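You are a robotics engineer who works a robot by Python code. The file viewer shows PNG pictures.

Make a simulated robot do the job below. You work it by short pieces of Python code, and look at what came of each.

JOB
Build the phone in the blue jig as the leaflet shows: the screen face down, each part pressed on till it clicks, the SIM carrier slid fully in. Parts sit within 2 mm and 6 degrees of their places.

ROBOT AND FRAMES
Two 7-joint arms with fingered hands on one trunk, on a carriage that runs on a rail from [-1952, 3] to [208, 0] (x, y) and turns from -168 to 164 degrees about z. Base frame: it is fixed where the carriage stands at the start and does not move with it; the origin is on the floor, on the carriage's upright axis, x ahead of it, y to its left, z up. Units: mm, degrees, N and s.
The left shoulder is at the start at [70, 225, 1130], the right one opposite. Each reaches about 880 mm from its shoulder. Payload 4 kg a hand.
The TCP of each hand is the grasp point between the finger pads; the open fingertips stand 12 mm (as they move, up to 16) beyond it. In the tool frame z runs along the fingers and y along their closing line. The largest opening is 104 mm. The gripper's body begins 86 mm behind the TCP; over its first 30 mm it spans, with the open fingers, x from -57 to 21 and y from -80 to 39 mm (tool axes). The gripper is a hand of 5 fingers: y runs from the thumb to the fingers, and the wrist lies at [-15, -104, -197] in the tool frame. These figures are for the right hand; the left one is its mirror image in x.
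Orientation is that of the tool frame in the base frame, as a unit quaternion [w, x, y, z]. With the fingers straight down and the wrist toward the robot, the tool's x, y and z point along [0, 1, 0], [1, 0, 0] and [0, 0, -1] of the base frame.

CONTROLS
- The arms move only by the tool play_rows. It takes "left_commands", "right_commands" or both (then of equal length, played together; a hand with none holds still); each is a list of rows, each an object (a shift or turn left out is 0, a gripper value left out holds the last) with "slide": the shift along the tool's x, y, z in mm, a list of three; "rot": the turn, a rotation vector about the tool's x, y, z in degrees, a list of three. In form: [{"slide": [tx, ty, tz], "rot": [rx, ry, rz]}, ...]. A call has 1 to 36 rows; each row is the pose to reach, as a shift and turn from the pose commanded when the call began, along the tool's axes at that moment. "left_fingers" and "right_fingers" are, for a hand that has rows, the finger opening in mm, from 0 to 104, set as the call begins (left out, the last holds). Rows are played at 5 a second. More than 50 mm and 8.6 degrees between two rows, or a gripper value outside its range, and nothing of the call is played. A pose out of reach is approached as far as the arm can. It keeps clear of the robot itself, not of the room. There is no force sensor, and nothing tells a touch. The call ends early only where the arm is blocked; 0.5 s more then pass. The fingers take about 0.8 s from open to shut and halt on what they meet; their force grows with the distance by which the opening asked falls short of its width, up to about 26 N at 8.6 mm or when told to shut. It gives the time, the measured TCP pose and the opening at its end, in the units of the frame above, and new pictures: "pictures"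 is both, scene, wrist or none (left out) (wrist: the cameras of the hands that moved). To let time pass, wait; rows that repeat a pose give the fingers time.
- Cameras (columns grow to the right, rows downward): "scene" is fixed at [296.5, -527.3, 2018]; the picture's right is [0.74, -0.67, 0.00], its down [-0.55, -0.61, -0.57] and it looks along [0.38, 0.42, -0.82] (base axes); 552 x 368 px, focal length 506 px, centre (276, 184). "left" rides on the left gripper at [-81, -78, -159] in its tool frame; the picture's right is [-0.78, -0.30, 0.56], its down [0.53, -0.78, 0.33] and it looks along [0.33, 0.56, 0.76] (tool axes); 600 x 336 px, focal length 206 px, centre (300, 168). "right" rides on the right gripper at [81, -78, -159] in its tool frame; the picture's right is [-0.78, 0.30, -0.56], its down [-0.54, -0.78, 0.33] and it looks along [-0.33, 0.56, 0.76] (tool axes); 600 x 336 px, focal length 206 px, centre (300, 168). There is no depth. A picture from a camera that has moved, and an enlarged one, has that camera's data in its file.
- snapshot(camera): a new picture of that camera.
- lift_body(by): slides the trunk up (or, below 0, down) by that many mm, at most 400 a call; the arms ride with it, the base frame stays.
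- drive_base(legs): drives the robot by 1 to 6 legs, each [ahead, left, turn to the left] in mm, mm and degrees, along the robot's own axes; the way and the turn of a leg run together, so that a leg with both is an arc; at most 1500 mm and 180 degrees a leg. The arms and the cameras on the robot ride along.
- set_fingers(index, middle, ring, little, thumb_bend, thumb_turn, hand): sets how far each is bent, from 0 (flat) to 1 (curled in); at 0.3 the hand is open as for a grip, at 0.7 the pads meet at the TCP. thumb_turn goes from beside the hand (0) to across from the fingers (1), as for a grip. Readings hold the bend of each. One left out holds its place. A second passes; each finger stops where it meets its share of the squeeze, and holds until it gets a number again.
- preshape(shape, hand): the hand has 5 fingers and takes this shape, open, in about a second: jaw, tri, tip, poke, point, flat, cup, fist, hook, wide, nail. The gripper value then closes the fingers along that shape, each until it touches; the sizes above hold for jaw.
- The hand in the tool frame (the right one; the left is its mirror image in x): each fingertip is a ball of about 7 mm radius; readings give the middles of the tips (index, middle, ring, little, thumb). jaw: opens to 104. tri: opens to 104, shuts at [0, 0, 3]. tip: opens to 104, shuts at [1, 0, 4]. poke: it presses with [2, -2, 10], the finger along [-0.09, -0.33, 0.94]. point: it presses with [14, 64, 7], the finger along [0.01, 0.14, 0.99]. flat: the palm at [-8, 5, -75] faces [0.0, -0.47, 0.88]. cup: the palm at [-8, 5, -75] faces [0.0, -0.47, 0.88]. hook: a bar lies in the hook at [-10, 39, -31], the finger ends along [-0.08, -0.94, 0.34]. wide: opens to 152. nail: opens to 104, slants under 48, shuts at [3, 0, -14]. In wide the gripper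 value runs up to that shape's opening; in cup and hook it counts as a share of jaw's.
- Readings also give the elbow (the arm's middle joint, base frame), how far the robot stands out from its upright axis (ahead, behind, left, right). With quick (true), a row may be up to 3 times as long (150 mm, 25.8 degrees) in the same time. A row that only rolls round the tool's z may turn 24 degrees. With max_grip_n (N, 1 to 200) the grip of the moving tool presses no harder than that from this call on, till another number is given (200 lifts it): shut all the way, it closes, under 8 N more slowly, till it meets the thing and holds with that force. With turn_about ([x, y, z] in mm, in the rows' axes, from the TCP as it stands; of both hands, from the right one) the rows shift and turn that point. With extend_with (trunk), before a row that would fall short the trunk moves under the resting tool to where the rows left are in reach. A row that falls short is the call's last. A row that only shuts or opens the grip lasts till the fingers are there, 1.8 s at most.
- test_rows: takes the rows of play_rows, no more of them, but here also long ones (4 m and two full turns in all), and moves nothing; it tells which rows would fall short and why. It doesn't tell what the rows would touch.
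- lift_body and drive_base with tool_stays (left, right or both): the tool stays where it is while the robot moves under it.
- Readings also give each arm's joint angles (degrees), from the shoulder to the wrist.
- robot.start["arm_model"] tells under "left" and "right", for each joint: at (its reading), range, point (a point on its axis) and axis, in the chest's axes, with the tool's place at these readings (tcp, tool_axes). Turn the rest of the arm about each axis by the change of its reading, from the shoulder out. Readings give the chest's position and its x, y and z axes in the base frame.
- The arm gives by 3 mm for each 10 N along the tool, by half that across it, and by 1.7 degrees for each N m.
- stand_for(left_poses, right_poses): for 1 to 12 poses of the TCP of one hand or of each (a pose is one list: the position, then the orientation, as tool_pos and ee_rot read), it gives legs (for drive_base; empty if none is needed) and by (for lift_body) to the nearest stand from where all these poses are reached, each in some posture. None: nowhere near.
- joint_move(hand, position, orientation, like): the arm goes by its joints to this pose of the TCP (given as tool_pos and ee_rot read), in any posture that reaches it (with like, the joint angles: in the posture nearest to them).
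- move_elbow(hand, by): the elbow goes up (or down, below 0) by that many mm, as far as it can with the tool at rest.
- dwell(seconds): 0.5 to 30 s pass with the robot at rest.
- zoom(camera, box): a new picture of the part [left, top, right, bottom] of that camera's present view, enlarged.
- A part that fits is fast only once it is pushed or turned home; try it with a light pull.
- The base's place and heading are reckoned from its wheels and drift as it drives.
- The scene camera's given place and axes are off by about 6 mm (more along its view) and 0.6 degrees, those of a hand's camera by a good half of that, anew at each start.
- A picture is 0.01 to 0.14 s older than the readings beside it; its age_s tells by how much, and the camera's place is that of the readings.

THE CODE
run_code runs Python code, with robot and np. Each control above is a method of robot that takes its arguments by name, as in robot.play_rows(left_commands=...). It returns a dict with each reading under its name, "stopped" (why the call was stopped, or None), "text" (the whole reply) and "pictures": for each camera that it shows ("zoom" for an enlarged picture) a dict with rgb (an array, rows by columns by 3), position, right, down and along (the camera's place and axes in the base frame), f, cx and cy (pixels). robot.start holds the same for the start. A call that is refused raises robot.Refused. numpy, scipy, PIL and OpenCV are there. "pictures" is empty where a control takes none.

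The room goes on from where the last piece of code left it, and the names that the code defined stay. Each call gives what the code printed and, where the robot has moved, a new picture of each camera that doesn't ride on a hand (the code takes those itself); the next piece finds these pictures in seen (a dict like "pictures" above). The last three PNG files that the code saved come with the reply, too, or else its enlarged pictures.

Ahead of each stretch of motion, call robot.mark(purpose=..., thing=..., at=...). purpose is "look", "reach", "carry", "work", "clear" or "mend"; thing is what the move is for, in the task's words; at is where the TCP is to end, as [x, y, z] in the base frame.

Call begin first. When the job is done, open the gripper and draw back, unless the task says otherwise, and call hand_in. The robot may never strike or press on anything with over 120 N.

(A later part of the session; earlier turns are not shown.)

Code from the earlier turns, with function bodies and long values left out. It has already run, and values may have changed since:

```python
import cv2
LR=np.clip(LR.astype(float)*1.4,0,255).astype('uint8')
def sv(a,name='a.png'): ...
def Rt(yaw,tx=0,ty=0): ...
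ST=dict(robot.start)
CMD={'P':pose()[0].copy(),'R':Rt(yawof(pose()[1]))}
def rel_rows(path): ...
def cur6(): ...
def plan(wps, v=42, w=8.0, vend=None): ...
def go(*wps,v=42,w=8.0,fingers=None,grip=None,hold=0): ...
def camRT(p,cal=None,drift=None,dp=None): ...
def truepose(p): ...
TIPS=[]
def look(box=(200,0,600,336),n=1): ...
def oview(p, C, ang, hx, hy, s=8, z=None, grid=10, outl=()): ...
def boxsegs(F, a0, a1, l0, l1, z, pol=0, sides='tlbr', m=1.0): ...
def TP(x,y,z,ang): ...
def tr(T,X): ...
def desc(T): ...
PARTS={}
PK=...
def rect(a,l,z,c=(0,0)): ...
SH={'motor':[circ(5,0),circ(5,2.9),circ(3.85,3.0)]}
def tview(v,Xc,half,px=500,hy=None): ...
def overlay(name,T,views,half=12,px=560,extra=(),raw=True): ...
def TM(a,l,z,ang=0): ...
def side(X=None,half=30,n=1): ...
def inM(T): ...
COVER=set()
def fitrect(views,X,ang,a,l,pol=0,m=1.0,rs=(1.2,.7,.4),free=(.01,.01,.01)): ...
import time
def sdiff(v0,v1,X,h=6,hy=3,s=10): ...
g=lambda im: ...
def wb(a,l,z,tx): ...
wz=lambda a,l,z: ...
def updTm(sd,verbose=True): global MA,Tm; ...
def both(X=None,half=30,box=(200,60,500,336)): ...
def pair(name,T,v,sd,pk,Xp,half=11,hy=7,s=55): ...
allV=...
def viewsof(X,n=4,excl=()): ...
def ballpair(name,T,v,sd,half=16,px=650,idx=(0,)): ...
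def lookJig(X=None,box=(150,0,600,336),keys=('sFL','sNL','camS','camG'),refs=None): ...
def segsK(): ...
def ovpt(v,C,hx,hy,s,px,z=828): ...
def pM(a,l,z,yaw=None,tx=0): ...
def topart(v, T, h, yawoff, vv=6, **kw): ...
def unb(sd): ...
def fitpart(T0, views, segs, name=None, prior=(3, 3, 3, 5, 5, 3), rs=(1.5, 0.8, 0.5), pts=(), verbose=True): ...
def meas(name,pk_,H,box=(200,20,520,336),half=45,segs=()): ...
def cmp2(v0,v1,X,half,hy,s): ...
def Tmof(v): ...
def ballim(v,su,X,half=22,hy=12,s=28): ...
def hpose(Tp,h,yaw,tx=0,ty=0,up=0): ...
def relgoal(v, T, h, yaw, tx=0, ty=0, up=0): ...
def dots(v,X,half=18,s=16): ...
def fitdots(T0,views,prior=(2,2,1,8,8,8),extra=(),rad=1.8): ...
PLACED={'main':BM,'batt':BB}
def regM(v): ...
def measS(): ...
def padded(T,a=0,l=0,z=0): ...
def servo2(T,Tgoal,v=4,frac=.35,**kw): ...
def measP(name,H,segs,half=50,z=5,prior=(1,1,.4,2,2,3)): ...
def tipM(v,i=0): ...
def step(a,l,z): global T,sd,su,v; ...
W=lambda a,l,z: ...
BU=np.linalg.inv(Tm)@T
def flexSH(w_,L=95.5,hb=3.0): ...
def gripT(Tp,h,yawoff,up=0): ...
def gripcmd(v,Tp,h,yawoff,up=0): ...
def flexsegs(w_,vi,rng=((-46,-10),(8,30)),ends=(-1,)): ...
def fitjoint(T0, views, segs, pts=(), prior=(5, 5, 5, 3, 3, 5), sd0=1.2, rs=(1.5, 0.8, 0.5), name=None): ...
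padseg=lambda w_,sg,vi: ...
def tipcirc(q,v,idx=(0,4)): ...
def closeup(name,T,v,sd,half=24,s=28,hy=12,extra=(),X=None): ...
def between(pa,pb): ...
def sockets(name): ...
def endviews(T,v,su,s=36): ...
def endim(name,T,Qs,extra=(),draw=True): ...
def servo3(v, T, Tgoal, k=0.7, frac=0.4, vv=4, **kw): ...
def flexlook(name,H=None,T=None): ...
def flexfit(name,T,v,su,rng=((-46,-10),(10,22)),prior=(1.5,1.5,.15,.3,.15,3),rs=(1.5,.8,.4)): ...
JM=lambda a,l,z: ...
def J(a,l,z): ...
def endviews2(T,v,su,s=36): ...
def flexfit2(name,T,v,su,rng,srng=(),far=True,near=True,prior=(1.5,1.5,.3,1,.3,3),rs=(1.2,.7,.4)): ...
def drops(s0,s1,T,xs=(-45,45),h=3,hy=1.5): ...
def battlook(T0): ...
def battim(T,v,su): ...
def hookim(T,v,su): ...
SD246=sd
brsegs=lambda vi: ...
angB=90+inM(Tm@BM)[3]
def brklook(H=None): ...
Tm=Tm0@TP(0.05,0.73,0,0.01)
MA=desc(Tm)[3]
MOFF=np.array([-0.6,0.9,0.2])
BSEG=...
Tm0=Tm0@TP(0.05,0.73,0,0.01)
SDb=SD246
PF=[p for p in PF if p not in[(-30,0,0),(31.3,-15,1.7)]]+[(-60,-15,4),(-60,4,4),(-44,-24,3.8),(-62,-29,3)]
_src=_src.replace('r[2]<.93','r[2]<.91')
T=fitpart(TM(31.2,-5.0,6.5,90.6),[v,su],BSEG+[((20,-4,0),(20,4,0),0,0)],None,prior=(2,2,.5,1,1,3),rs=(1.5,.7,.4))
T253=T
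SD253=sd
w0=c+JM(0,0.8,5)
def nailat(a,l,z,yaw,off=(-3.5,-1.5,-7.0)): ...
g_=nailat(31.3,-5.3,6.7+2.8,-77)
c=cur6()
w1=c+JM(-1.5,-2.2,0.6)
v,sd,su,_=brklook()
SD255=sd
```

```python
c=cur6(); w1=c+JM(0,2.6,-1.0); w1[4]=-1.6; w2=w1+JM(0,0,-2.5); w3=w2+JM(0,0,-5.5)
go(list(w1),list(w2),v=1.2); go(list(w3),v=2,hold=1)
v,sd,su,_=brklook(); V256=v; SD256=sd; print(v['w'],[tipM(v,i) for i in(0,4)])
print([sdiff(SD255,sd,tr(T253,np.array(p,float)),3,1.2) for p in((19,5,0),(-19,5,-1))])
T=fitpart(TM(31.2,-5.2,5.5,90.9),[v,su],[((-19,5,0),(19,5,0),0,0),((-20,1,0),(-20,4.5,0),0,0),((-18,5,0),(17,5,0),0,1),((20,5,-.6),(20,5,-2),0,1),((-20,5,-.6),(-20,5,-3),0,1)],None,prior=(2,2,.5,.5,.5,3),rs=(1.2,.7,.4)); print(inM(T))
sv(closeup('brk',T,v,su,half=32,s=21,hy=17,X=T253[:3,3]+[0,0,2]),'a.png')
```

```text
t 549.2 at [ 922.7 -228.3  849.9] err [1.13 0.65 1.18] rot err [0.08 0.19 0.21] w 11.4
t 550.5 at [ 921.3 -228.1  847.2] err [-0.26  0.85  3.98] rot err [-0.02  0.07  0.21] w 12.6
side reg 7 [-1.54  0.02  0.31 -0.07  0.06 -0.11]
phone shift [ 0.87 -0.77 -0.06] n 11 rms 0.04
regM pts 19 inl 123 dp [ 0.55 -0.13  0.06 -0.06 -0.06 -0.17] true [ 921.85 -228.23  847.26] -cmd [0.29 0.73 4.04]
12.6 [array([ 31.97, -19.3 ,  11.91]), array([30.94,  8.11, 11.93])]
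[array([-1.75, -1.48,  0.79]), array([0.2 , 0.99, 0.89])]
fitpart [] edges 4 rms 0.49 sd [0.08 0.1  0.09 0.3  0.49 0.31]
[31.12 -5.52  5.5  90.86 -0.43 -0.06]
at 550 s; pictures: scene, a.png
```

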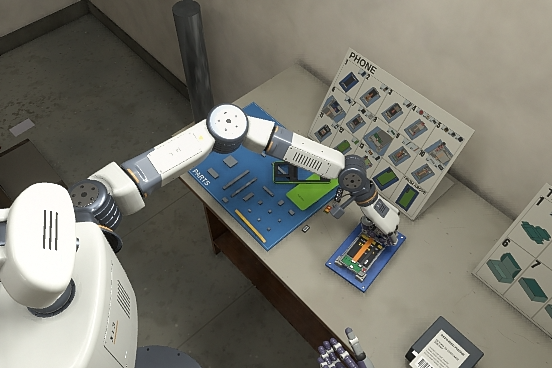

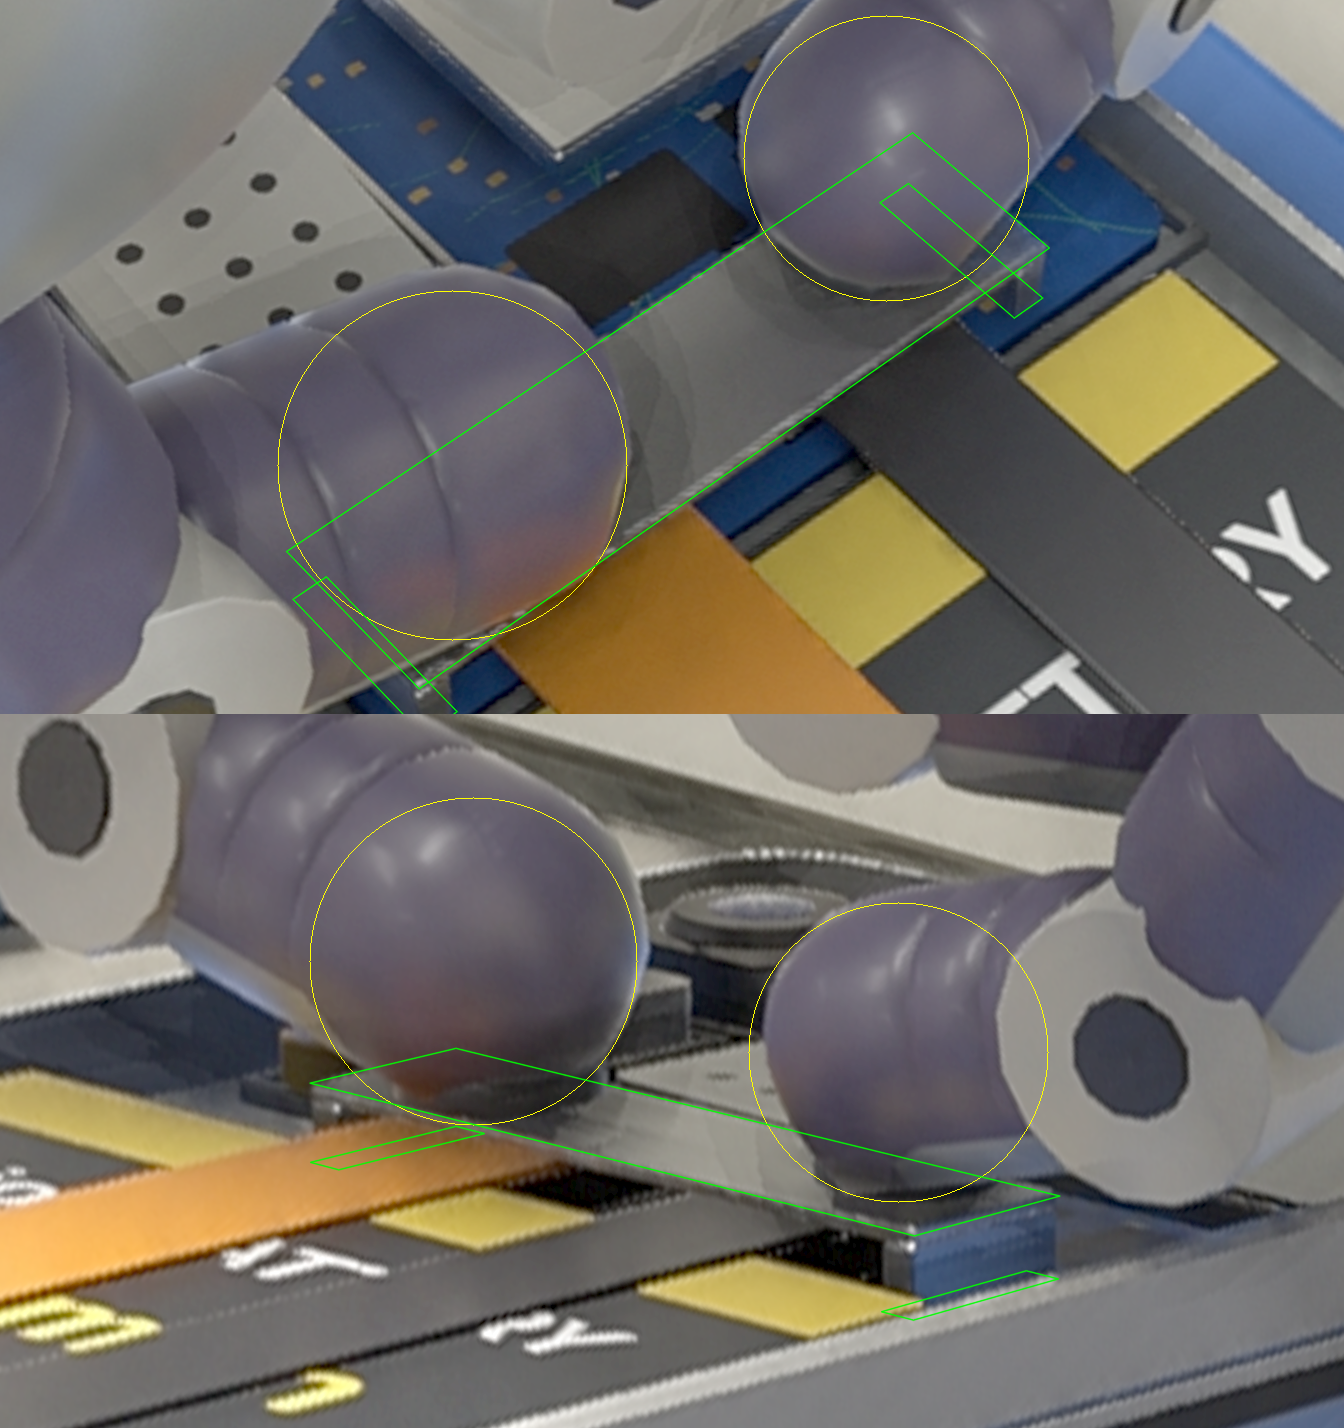

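```python
T256=T
c=cur6(); w0=c+JM(0,0,6); w1=c+JM(-12,8,24); w1[4]=0; w1[3]+=6
robot.mark(purpose='clear',thing='metal bracket',at=list(w1[:3]))
go(list(w0),list(w1),v=8)
v,sd,su,_=brklook(); V257=v; SD257=sd
print([sdiff(SD256,sd,tr(T256,np.array(p,float)),2.5,1.2) for p in((-19,5,-1.5),(-20,0,-2))],[sdiff(SD255,sd,tr(T253,np.array(p,float)),2.5,1.2) for p in((-19,5,-1),(19,5,0))])
T=fitpart(TM(31.2,-5.4,5.4,90.9),[v,su],BSEG+[((20,-4,0),(20,4,0),0,0)],None,prior=(2,2,1,1,1,3),rs=(1.2,.7,.4)); print(inM(T)); BR=np.linalg.inv(Tm)@T
sv(closeup('brk',T,v,su,half=32,s=21,hy=14,X=T253[:3,3]),'a.png')
for k,v_ in list(globals().items()):
    if isinstance(v_,dict) and 'rgb' in v_ and 'cam' in v_ and k[0]=='V' and k not in allV: allV[k]=v_
Xs=np.array([817,-68,823.]); ks=viewsof(Xs,9); print(ks,[camRT(allV[k])[1].round() for k in ks]); s4=side(Xs,40)
sv(g(np.hstack([tview(allV[k],Xs,22,480)['rgb'] for k in ks[:2]]+[tview(s4,Xs,22,480)['rgb']])),'b.png'); print([k for k in PARTS],SH.keys())
```

```text
t 552.4 at [ 907.9 -222.   866.3] err [-0.66  0.77 -0.94] rot err [-0.23 -0.04  0.  ] w 12.6
side reg 7 [-0.71 -0.17 -0.1  -0.06  0.11 -0.09]
phone shift [ 0.81 -0.77  0.02] n 18 rms 0.04
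regM pts 20 inl 141 dp [ 0.26  0.44  0.95 -0.1   0.11 -0.06] true [ 908.16 -221.56  867.25] -cmd [-0.41  1.2   0.01]
[array([ 0.21, -0.03,  0.95]), array([ 0.18, -0.11,  0.95])] [array([0.21, 1.03, 0.9 ]), array([0.44, 1.13, 0.94])]
fitpart [] edges 5 rms 0.41 sd [0.07 0.07 0.05 0.31 0.32 0.45]
[31.29 -4.43  5.48 91.22 -0.46 -0.36]
['V48', 'V99', 'V100', 'V98', 'V101', 'V66', 'V65', 'V64', 'V67'] [array([591., -76., 812.]), array([845., -33., 968.]), array([843., -33., 970.]), array([843., -33., 977.]), array([842., -34., 979.]), array([766., -11., 983.]), array([766., -11., 984.]), array([766., -10., 995.]), array([765., -12., 995.])]
side reg 7 [-0.73 -0.12 -0.11 -0.06  0.11 -0.1 ]
['scr', 'mid', 'main', 'batt', 'sub'] dict_keys(['motor', 'sens', 'ear', 'camG', 'camS', 'camB', 'fxB', 'fe', 'main', 'batt', 'shield', 'sub', 'fk', 'fo', 'brk'])
at 552 s; pictures: scene, a.png, b.png
```

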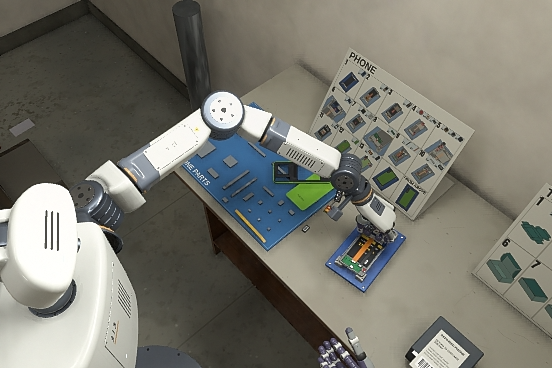

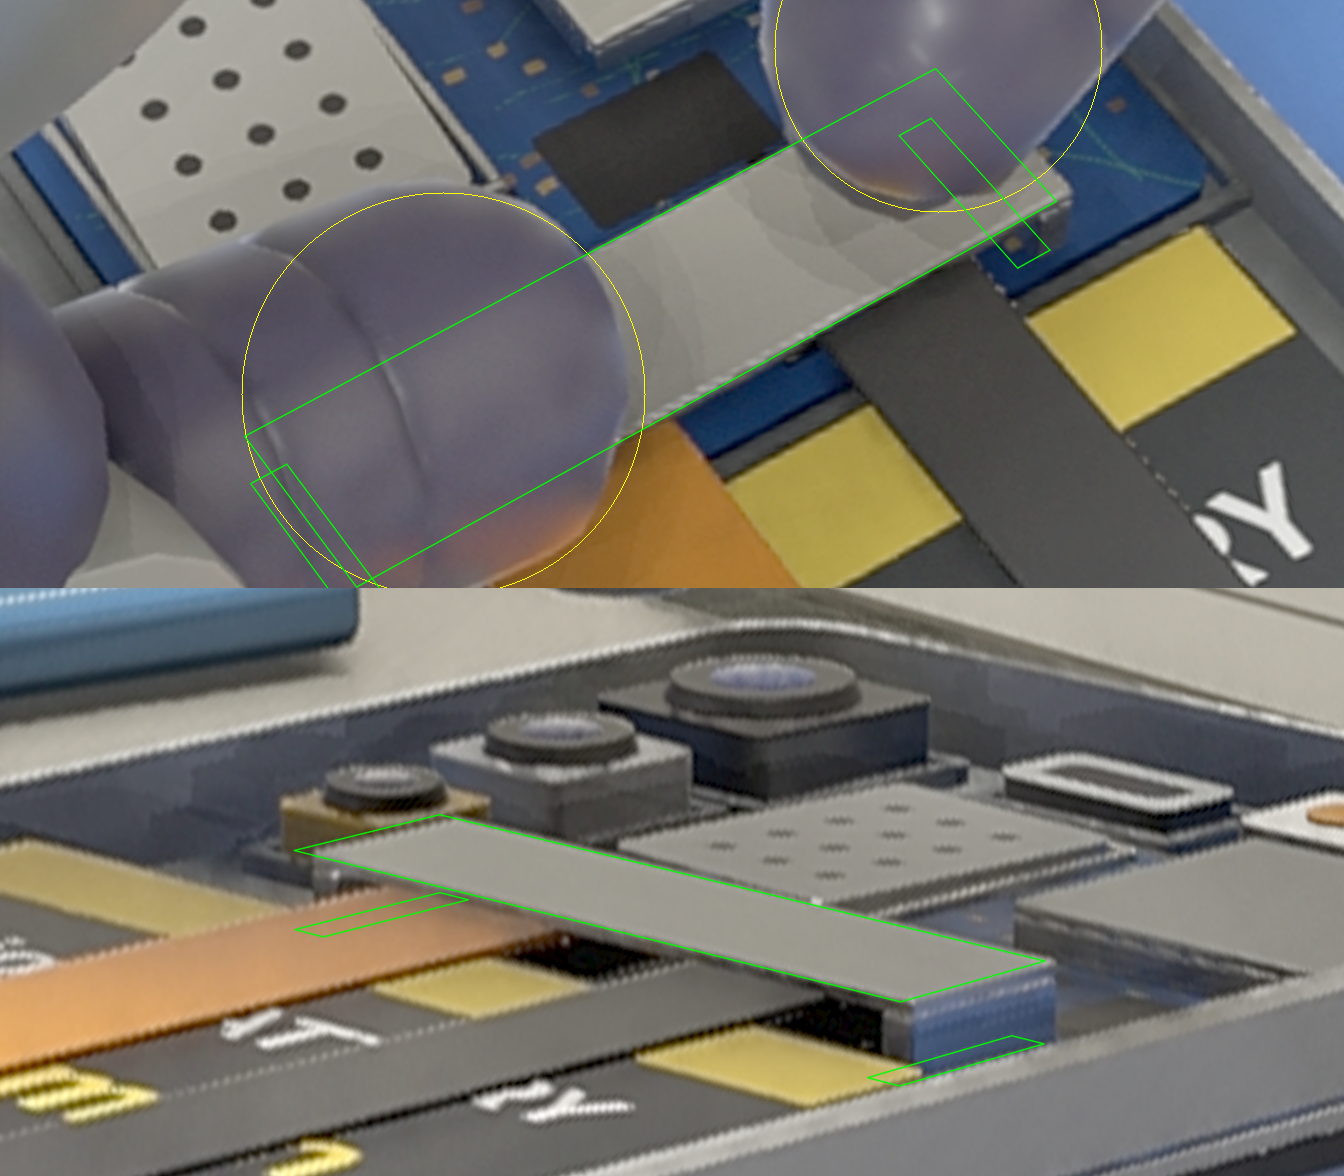

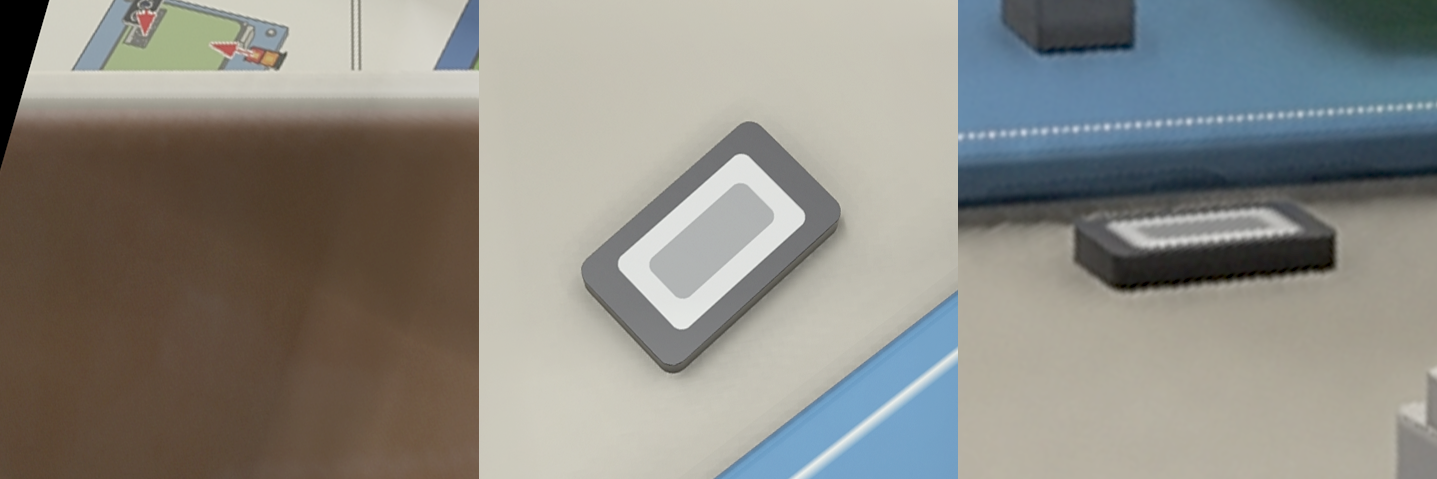

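```python
import inspect
sv(LR[600:1700,:,:][::2,::2],'lf.png')
```

```text
at 552 s; pictures: lf.png
```

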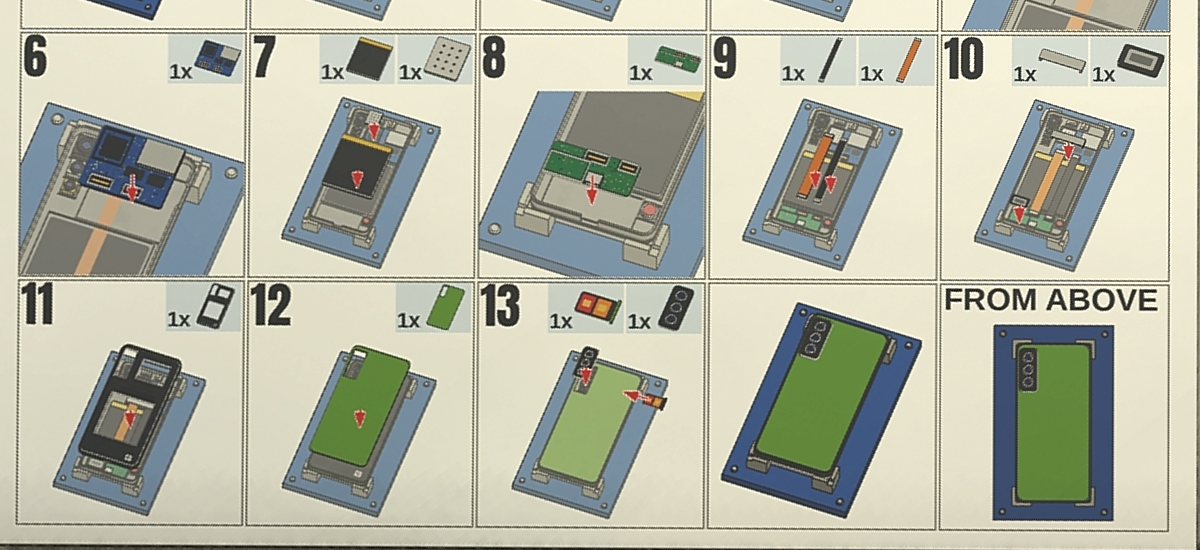

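```python
print(SH.keys(),PK.keys(),PLACED,COVER)
print(desc(Tm),cur6())
```

```text
dict_keys(['motor', 'sens', 'ear', 'camG', 'camS', 'camB', 'fxB', 'fe', 'main', 'batt', 'shield', 'sub', 'fk', 'fo', 'brk']) dict_keys(['camB', 'camS', 'camG', 'ear', 'sens', 'motor', 'main', 'batt', 'shield', 'sub', 'fk', 'fo', 'brk']) {'main': array([[ 1.  , -0.01, -0.  , 46.78],
       [ 0.01,  1.  , -0.01, -9.48],
       [ 0.  ,  0.01,  1.  ,  1.16],
       [ 0.  ,  0.  ,  0.  ,  1.  ]]), 'sub': array([[  1.  ,   0.  ,  -0.  , -66.6 ],
       [ -0.  ,   1.  ,  -0.  ,   4.54],
       [  0.  ,   0.  ,   1.  ,   0.86],
       [  0.  ,   0.  ,   0.  ,   1.  ]]), 'batt': array([[  1.  ,  -0.  ,   0.  , -14.4 ],
       [  0.  ,   1.  ,  -0.  ,   0.15],
       [  0.  ,   0.  ,   1.  ,   3.72],
       [  0.  ,   0.  ,   0.  ,   1.  ]])} {'batt', 'main'}
[ 886.99 -226.92  849.38    8.47    0.12   -0.04] [ 908.56 -222.77  867.24  -71.      0.      0.  ]
at 552 s; pictures: none, as the robot has not moved
```

```python
Xs=np.array([817,-68,824.1])
ks=viewsof(Xs,6); print(ks)
ims=[]
for k in ks[:4]:
    ims.append(g(oview(allV[k],Xs,0,18,14,12,grid=5)))
a=np.hstack(ims)
b=cv2.resize(LR[660:1150,1880:2340],None,fx=1.45,fy=1.45,interpolation=cv2.INTER_CUBIC)
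c=cv2.resize(LR[1170:1660,30:490],None,fx=1.45,fy=1.45,interpolation=cv2.INTER_CUBIC)
sv(a,'a.png'); sv(np.hstack([b,c]),'b.png')
```

```text
['V48', 'V99', 'V100', 'V98', 'V101', 'V66']
at 552 s; pictures: a.png, b.png
```

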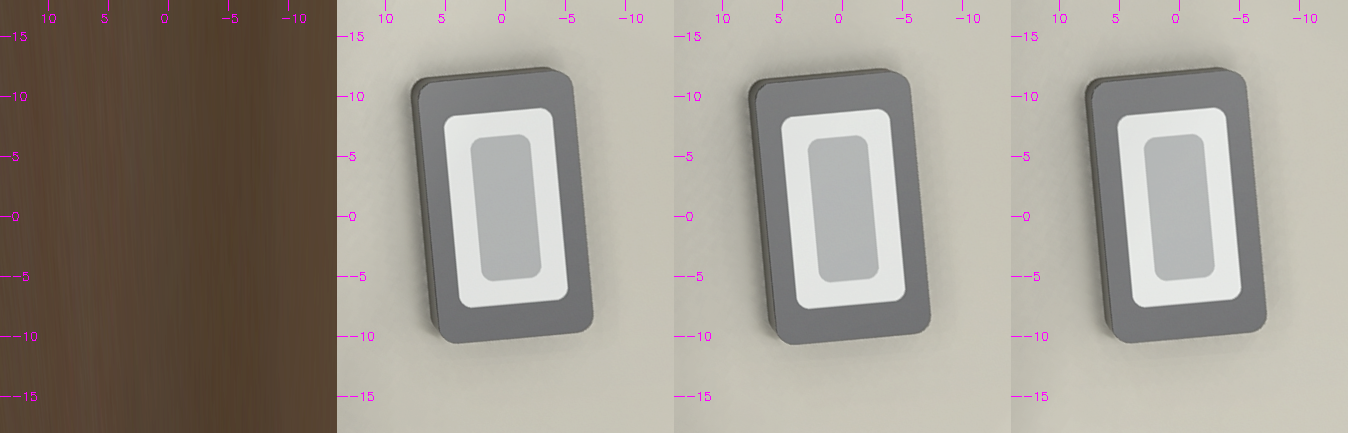

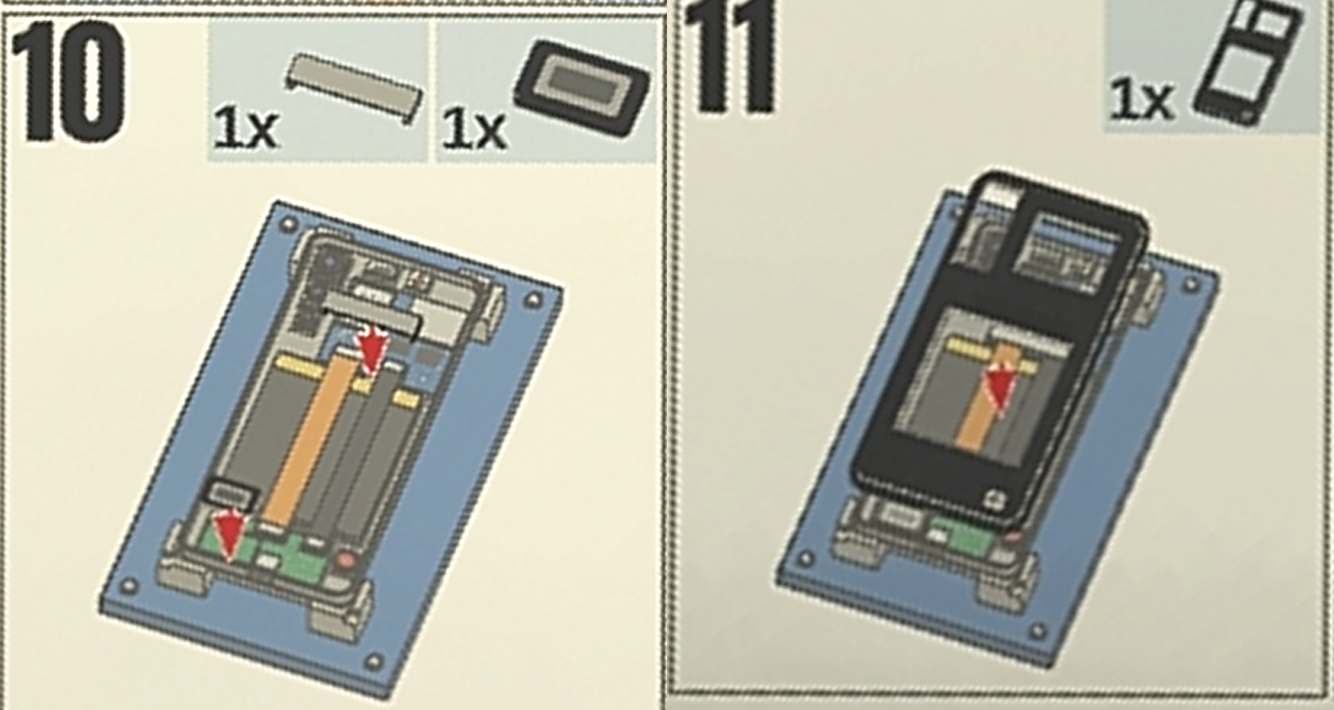

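```python
def rsegs(a,l,z,pol,m=1.5,c=(0,0),sides='tlbr',vi=None):
    F=lambda x,y,z:np.array([x+c[0],y+c[1],z],float)
    return [s+(vi,) for s in boxsegs(F,-a/2,a/2,-l/2,l/2,z,pol,sides,m)]
vs=[allV[k] for k in('V99','V100','V98')]
for (a,l,pol) in[(16,9,1),(12,5,-1)]:
    print(fitrect(vs[:1],[817.7,-68.1,824.1],4.7,a,l,pol,m=1.3,rs=(.8,.5,.3),free=(2,2,.01)))
s4=side(Xs,25)
SH['spk']=[rect(22,13,0),rect(16,9,0),rect(22,13,-3.8)]
Tspk=TP(817.7,-68.1,824.1,4.7)
SGspk=rsegs(16,9,0,1,1.3)+rsegs(12,5,0,-1,1.2)
Tspk=fitpart(Tspk,vs[:1],SGspk,prior=(3,3,.01,.01,.01,5),rs=(.8,.5,.3)); print(desc(Tspk))
sv(overlay('spk',Tspk,[vs[0],unb(s4)],16,640),'a.png')
```

```text
fit [817.72 -68.04   5.16  16.03   9.06 824.1 ] n 38 inl 1.00 mad 0.00
[817.72 -68.04   5.16  16.03   9.06 824.1 ]
fit [817.72 -68.04   5.15  12.     5.02 824.1 ] n 22 inl 1.00 mad 0.00
[817.72 -68.04   5.15  12.     5.02 824.1 ]
side reg 7 [-0.71 -0.17 -0.09 -0.06  0.11 -0.09]
fitpart [] edges 8 rms 0.17 sd [0.02 0.02 0.01 0.01 0.01 0.3 ]
[817.72 -68.04 824.1    5.16   0.    -0.  ]
at 552 s; pictures: a.png
```

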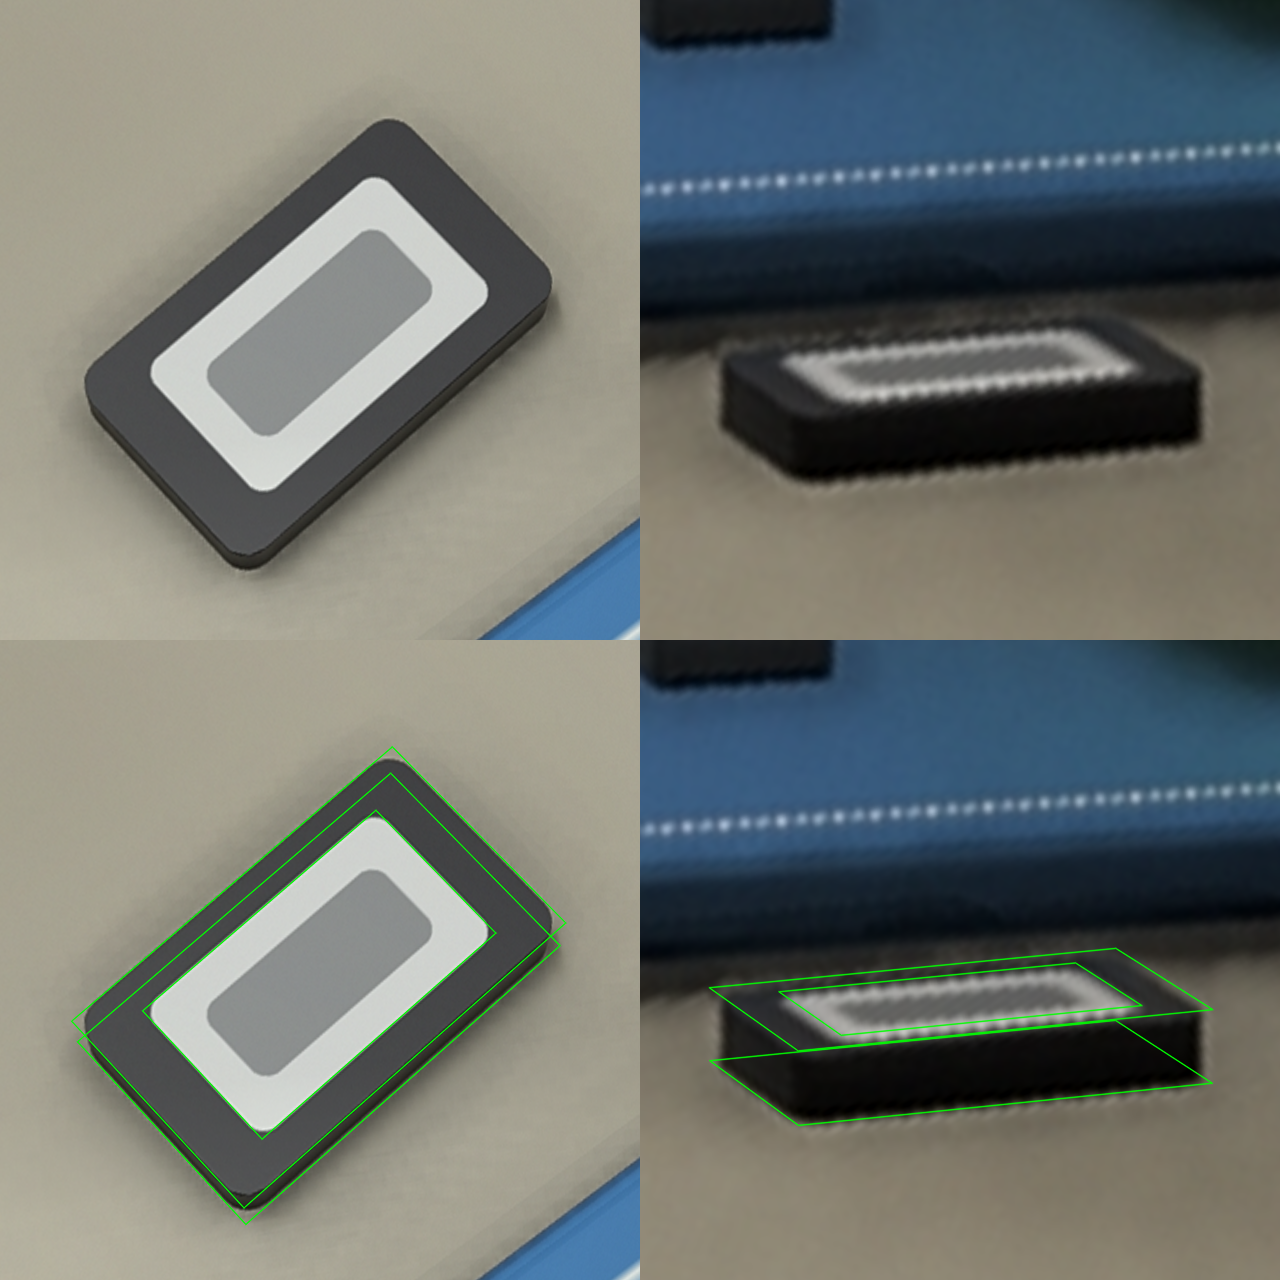

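```python
print(np.array(ST['left_fingertips']))
Xp=tr(BU,[-3.5,14,0]); print(Xp)
PK['spk']=(Xp[0],Xp[1])
ks=viewsof(TM(*PK['spk'],2)[:3,3],12); print(ks)
print([ (s,w,t.round(1).tolist()) for s,w,t in TIPS if s=='nail' and 20<w<36][-6:])
import linecache
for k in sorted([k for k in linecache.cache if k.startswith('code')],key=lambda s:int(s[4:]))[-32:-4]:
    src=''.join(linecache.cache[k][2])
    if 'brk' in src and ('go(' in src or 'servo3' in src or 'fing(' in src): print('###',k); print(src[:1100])
```

```text
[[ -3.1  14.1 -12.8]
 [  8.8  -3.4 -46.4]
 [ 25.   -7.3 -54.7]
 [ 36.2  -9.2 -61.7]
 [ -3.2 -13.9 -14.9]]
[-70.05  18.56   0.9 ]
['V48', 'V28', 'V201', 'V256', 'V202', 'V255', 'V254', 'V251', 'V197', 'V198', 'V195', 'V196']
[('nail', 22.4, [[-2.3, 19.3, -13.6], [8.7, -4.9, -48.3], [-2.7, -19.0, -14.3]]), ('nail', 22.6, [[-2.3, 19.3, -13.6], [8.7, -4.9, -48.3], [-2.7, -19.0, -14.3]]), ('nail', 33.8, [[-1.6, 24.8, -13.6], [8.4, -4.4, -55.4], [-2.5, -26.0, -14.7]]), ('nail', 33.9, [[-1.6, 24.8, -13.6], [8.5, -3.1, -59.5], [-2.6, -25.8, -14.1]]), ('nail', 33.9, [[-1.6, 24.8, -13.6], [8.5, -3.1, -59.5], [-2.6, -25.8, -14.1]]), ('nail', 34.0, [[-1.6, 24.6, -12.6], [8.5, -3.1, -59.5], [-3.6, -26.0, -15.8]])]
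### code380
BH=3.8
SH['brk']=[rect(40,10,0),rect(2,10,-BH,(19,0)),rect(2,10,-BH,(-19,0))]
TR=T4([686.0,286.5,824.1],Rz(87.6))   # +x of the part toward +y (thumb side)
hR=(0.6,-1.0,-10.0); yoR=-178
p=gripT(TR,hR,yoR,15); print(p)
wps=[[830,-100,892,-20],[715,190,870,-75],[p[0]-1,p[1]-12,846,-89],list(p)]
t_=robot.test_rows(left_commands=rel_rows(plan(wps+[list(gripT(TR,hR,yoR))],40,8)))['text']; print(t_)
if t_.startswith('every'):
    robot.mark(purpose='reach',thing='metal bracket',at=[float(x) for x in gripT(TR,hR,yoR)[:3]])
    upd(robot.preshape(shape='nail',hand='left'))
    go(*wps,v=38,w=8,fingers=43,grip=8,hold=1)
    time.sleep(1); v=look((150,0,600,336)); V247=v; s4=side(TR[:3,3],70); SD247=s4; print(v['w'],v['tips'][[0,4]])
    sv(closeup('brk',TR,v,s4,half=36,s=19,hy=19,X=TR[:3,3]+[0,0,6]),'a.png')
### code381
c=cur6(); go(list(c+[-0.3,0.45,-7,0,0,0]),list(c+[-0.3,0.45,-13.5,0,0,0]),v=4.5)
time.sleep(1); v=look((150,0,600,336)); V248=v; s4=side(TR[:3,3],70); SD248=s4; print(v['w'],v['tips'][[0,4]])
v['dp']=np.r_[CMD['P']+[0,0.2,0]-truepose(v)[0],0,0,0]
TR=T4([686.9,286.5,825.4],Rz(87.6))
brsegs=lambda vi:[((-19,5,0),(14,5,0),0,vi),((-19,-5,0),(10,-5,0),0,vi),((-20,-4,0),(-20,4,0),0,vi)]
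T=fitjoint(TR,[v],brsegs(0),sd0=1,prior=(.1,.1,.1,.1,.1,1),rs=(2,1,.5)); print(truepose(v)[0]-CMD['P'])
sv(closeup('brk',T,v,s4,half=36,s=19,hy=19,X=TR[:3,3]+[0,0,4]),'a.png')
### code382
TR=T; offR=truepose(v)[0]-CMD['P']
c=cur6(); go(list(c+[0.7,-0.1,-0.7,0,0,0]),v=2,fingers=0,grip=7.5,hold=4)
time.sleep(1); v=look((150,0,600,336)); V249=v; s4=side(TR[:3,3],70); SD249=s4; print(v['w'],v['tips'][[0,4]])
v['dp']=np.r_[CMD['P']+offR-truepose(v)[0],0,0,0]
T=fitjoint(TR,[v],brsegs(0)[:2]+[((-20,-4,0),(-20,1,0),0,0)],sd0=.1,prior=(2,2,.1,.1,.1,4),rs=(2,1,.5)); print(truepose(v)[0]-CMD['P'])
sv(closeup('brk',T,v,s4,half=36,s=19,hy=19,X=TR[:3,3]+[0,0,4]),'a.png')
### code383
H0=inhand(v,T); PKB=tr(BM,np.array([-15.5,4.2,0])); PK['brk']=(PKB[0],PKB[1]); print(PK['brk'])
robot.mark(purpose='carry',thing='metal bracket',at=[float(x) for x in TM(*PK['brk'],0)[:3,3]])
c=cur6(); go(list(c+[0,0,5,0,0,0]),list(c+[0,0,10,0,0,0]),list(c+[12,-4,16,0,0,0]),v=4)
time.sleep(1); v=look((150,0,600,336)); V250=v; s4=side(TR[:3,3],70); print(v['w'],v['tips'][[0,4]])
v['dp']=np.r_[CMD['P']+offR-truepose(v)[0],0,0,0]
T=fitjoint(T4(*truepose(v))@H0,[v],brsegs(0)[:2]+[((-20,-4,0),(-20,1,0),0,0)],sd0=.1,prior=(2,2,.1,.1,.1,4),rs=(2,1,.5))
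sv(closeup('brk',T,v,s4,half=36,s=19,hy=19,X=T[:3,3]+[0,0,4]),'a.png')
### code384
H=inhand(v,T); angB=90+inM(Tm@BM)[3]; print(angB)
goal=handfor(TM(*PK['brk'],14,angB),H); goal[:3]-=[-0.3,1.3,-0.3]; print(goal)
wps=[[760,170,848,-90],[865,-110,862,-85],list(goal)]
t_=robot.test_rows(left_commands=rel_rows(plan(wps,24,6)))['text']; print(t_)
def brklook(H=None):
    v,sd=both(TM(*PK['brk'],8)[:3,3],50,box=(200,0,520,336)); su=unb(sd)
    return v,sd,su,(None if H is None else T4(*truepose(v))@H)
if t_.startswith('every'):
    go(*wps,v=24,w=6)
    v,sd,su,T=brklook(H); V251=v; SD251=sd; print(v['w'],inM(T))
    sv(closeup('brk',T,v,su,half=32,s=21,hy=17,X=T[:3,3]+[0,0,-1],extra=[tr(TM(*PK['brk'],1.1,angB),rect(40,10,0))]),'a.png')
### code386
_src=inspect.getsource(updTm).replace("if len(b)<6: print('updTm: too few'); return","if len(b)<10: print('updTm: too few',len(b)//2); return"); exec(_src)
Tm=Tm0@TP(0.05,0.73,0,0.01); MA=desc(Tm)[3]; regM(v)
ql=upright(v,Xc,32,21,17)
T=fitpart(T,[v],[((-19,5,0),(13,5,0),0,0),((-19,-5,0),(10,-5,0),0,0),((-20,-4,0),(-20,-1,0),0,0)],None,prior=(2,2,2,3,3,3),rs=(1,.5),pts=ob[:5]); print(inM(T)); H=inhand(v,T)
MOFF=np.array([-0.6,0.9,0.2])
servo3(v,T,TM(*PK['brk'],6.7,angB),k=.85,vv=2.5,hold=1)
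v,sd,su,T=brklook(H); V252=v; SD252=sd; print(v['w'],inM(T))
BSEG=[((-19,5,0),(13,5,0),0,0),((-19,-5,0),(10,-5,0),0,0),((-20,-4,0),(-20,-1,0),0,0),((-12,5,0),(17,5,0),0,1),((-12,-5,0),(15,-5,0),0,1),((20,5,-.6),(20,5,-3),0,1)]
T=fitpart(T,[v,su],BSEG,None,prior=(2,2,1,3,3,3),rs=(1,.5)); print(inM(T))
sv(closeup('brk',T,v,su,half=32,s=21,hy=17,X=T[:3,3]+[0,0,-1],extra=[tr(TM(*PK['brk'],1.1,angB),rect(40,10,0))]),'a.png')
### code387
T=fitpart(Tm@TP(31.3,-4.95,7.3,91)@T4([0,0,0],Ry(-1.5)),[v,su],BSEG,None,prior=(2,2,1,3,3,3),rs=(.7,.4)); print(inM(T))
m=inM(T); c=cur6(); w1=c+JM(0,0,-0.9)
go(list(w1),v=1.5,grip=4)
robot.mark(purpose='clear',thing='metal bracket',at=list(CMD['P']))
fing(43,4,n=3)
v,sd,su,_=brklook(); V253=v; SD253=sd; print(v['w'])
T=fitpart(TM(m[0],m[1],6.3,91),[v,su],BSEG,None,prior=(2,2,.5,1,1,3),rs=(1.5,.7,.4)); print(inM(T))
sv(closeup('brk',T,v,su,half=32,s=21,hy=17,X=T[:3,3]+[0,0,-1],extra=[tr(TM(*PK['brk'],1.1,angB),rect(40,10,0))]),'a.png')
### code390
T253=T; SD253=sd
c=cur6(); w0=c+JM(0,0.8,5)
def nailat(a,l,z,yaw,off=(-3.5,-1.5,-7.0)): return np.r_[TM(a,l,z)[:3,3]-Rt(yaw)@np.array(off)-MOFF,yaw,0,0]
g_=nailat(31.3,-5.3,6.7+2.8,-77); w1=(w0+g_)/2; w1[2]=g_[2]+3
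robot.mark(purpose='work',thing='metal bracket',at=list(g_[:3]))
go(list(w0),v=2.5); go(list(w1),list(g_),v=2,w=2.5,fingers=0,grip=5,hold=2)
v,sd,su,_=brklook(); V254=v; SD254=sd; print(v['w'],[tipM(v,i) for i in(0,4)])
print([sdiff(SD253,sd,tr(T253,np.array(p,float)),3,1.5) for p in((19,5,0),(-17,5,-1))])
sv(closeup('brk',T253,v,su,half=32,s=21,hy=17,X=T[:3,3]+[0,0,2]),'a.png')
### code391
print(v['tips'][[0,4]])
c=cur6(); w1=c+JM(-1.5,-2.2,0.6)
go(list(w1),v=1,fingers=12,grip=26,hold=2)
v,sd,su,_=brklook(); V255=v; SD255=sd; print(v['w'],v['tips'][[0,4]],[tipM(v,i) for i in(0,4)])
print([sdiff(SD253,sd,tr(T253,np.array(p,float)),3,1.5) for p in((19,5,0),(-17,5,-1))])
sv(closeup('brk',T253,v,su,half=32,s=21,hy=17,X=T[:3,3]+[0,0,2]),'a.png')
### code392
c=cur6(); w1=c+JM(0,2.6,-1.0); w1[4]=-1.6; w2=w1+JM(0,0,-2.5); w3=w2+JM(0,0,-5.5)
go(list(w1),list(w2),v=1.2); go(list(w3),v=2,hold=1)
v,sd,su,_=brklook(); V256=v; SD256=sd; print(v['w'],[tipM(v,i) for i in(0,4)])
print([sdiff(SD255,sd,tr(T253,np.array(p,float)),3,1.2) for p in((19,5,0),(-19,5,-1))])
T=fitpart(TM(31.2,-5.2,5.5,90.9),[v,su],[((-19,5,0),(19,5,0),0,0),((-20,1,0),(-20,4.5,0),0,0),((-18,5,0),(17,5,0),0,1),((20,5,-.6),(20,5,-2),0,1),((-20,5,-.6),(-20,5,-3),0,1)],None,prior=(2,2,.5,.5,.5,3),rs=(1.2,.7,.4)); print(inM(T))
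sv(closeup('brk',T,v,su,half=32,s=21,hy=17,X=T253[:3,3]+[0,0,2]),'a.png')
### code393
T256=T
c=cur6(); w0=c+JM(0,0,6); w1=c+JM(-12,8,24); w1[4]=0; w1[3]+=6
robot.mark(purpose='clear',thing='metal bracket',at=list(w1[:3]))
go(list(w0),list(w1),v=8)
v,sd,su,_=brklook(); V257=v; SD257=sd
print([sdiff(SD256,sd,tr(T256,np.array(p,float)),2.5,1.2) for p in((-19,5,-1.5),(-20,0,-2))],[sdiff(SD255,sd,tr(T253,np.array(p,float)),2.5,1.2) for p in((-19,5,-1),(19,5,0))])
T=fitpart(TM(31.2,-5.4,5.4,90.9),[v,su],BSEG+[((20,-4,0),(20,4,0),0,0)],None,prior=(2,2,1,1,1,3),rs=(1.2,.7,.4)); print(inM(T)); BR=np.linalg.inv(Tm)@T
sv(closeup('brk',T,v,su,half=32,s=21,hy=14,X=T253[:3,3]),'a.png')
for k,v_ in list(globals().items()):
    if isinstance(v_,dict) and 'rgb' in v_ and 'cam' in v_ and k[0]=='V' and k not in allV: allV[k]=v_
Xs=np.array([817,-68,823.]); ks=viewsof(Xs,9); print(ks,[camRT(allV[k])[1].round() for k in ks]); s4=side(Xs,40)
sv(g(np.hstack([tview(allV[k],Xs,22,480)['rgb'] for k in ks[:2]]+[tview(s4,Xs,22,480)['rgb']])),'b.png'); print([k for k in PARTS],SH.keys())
at 552 s; pictures: none, as the robot has not moved
```

```python
ims=[]
for k in ('V201','V256','V202'):
    v=allV[k]; ims.append(g(oview(v,TM(-68,20,0)[:3,3],MA,16,20,12,z=Tm[2,3]+1.5,grid=5,outl=[tr(Tm,rect(13,22,1.5,PK['spk']))])))
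sv(np.hstack(ims),'a.png')
hS=(-2.0,0,-10.0)
p=gripT(Tspk,hS,0,12); print(p,gripT(Tspk,hS,0))
wps=[[880,-160,872,-45],[828,-85,850,-3],list(p)]
print(robot.test_rows(left_commands=rel_rows(plan(wps+[list(gripT(Tspk,hS,0))],38,8)))['text'])
```

```text
[817.54 -66.04 826.1    5.16   0.    -0.  ] [817.54 -66.04 814.1    5.16   0.    -0.  ]
every row is in reach
left fingertips at the last pose, as now bent (base frame): [[831.0, -67.0, 827.0], [812.0, -57.0, 861.0], [808.0, -41.0, 869.0], [805.0, -31.0, 876.0], [803.0, -70.0, 829.0]]
at 552 s; pictures: scene, a.png
```

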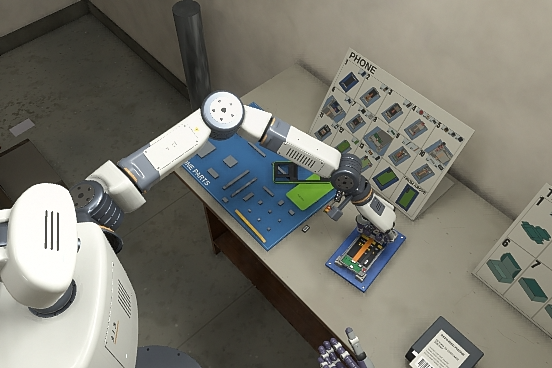

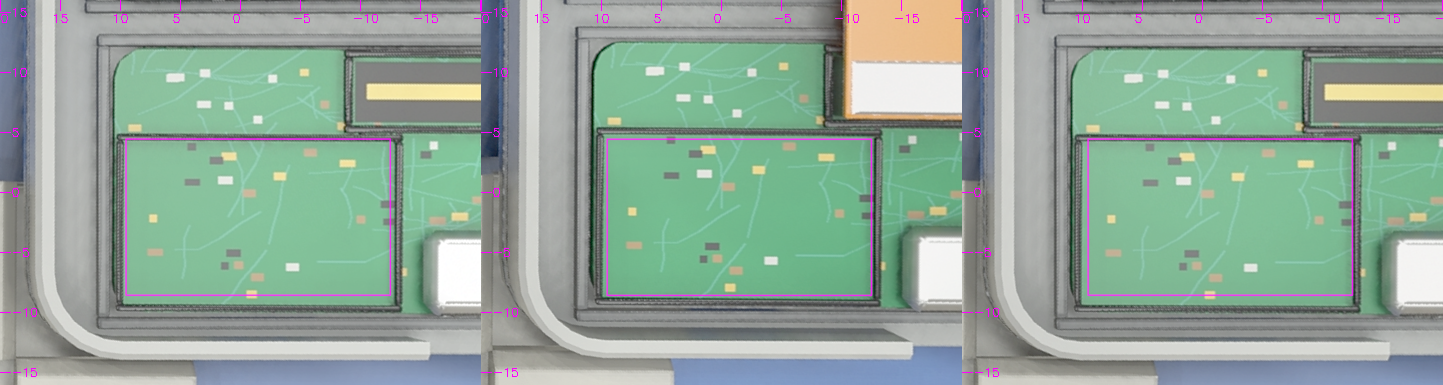

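```python
hS=(-2.0,-0.5,-9.6)
p=gripT(Tspk,hS,0,10); p[:3]-=[-0.3,0.6,0]
wps=[[880,-160,870,-45],[828,-85,848,-3],list(p)]
robot.mark(purpose='reach',thing='speaker',at=[float(x) for x in gripT(Tspk,hS,0)[:3]])
go(*wps,v=32,w=8,fingers=25,grip=8,hold=1)
time.sleep(1); v=look((150,0,600,336)); V258=v; s4=side(Tspk[:3,3],50); SD258=s4; print(v['w'],v['tips'][[0,4]])
v['dp']=np.r_[CMD['P']+[-0.3,0.6,0]-truepose(v)[0],0,0,0]
T=fitjoint(Tspk,[v],SGspk,sd0=2,prior=(.05,.05,.05,.1,.1,1),rs=(2,1,.5)); print(truepose(v)[0]-CMD['P'])
sv(closeup('spk',T,v,unb(s4),half=28,s=24,hy=17,X=Tspk[:3,3]+[0,0,6]),'a.png')
```

```text
t 555.1 at [818.2 -65.5 824.7] err [-0.14  1.1   0.2 ] rot err [-0.01  0.16 -0.05] w 24.4
side reg 7 [-0.73 -0.5  -0.15 -0.06  0.11 -0.11]
24.4 [[ -1.6  20.5 -12.6]
 [ -1.9 -20.1 -15. ]]
joint e [ 1.51 -0.64 -0.82] rms 0.24 [817.72 -68.04 824.1    5.16   0.     0.01] h [-1.23 -1.95 -0.42]
[ 1.21 -0.04 -0.82]
at 555 s; pictures: scene, a.png
```

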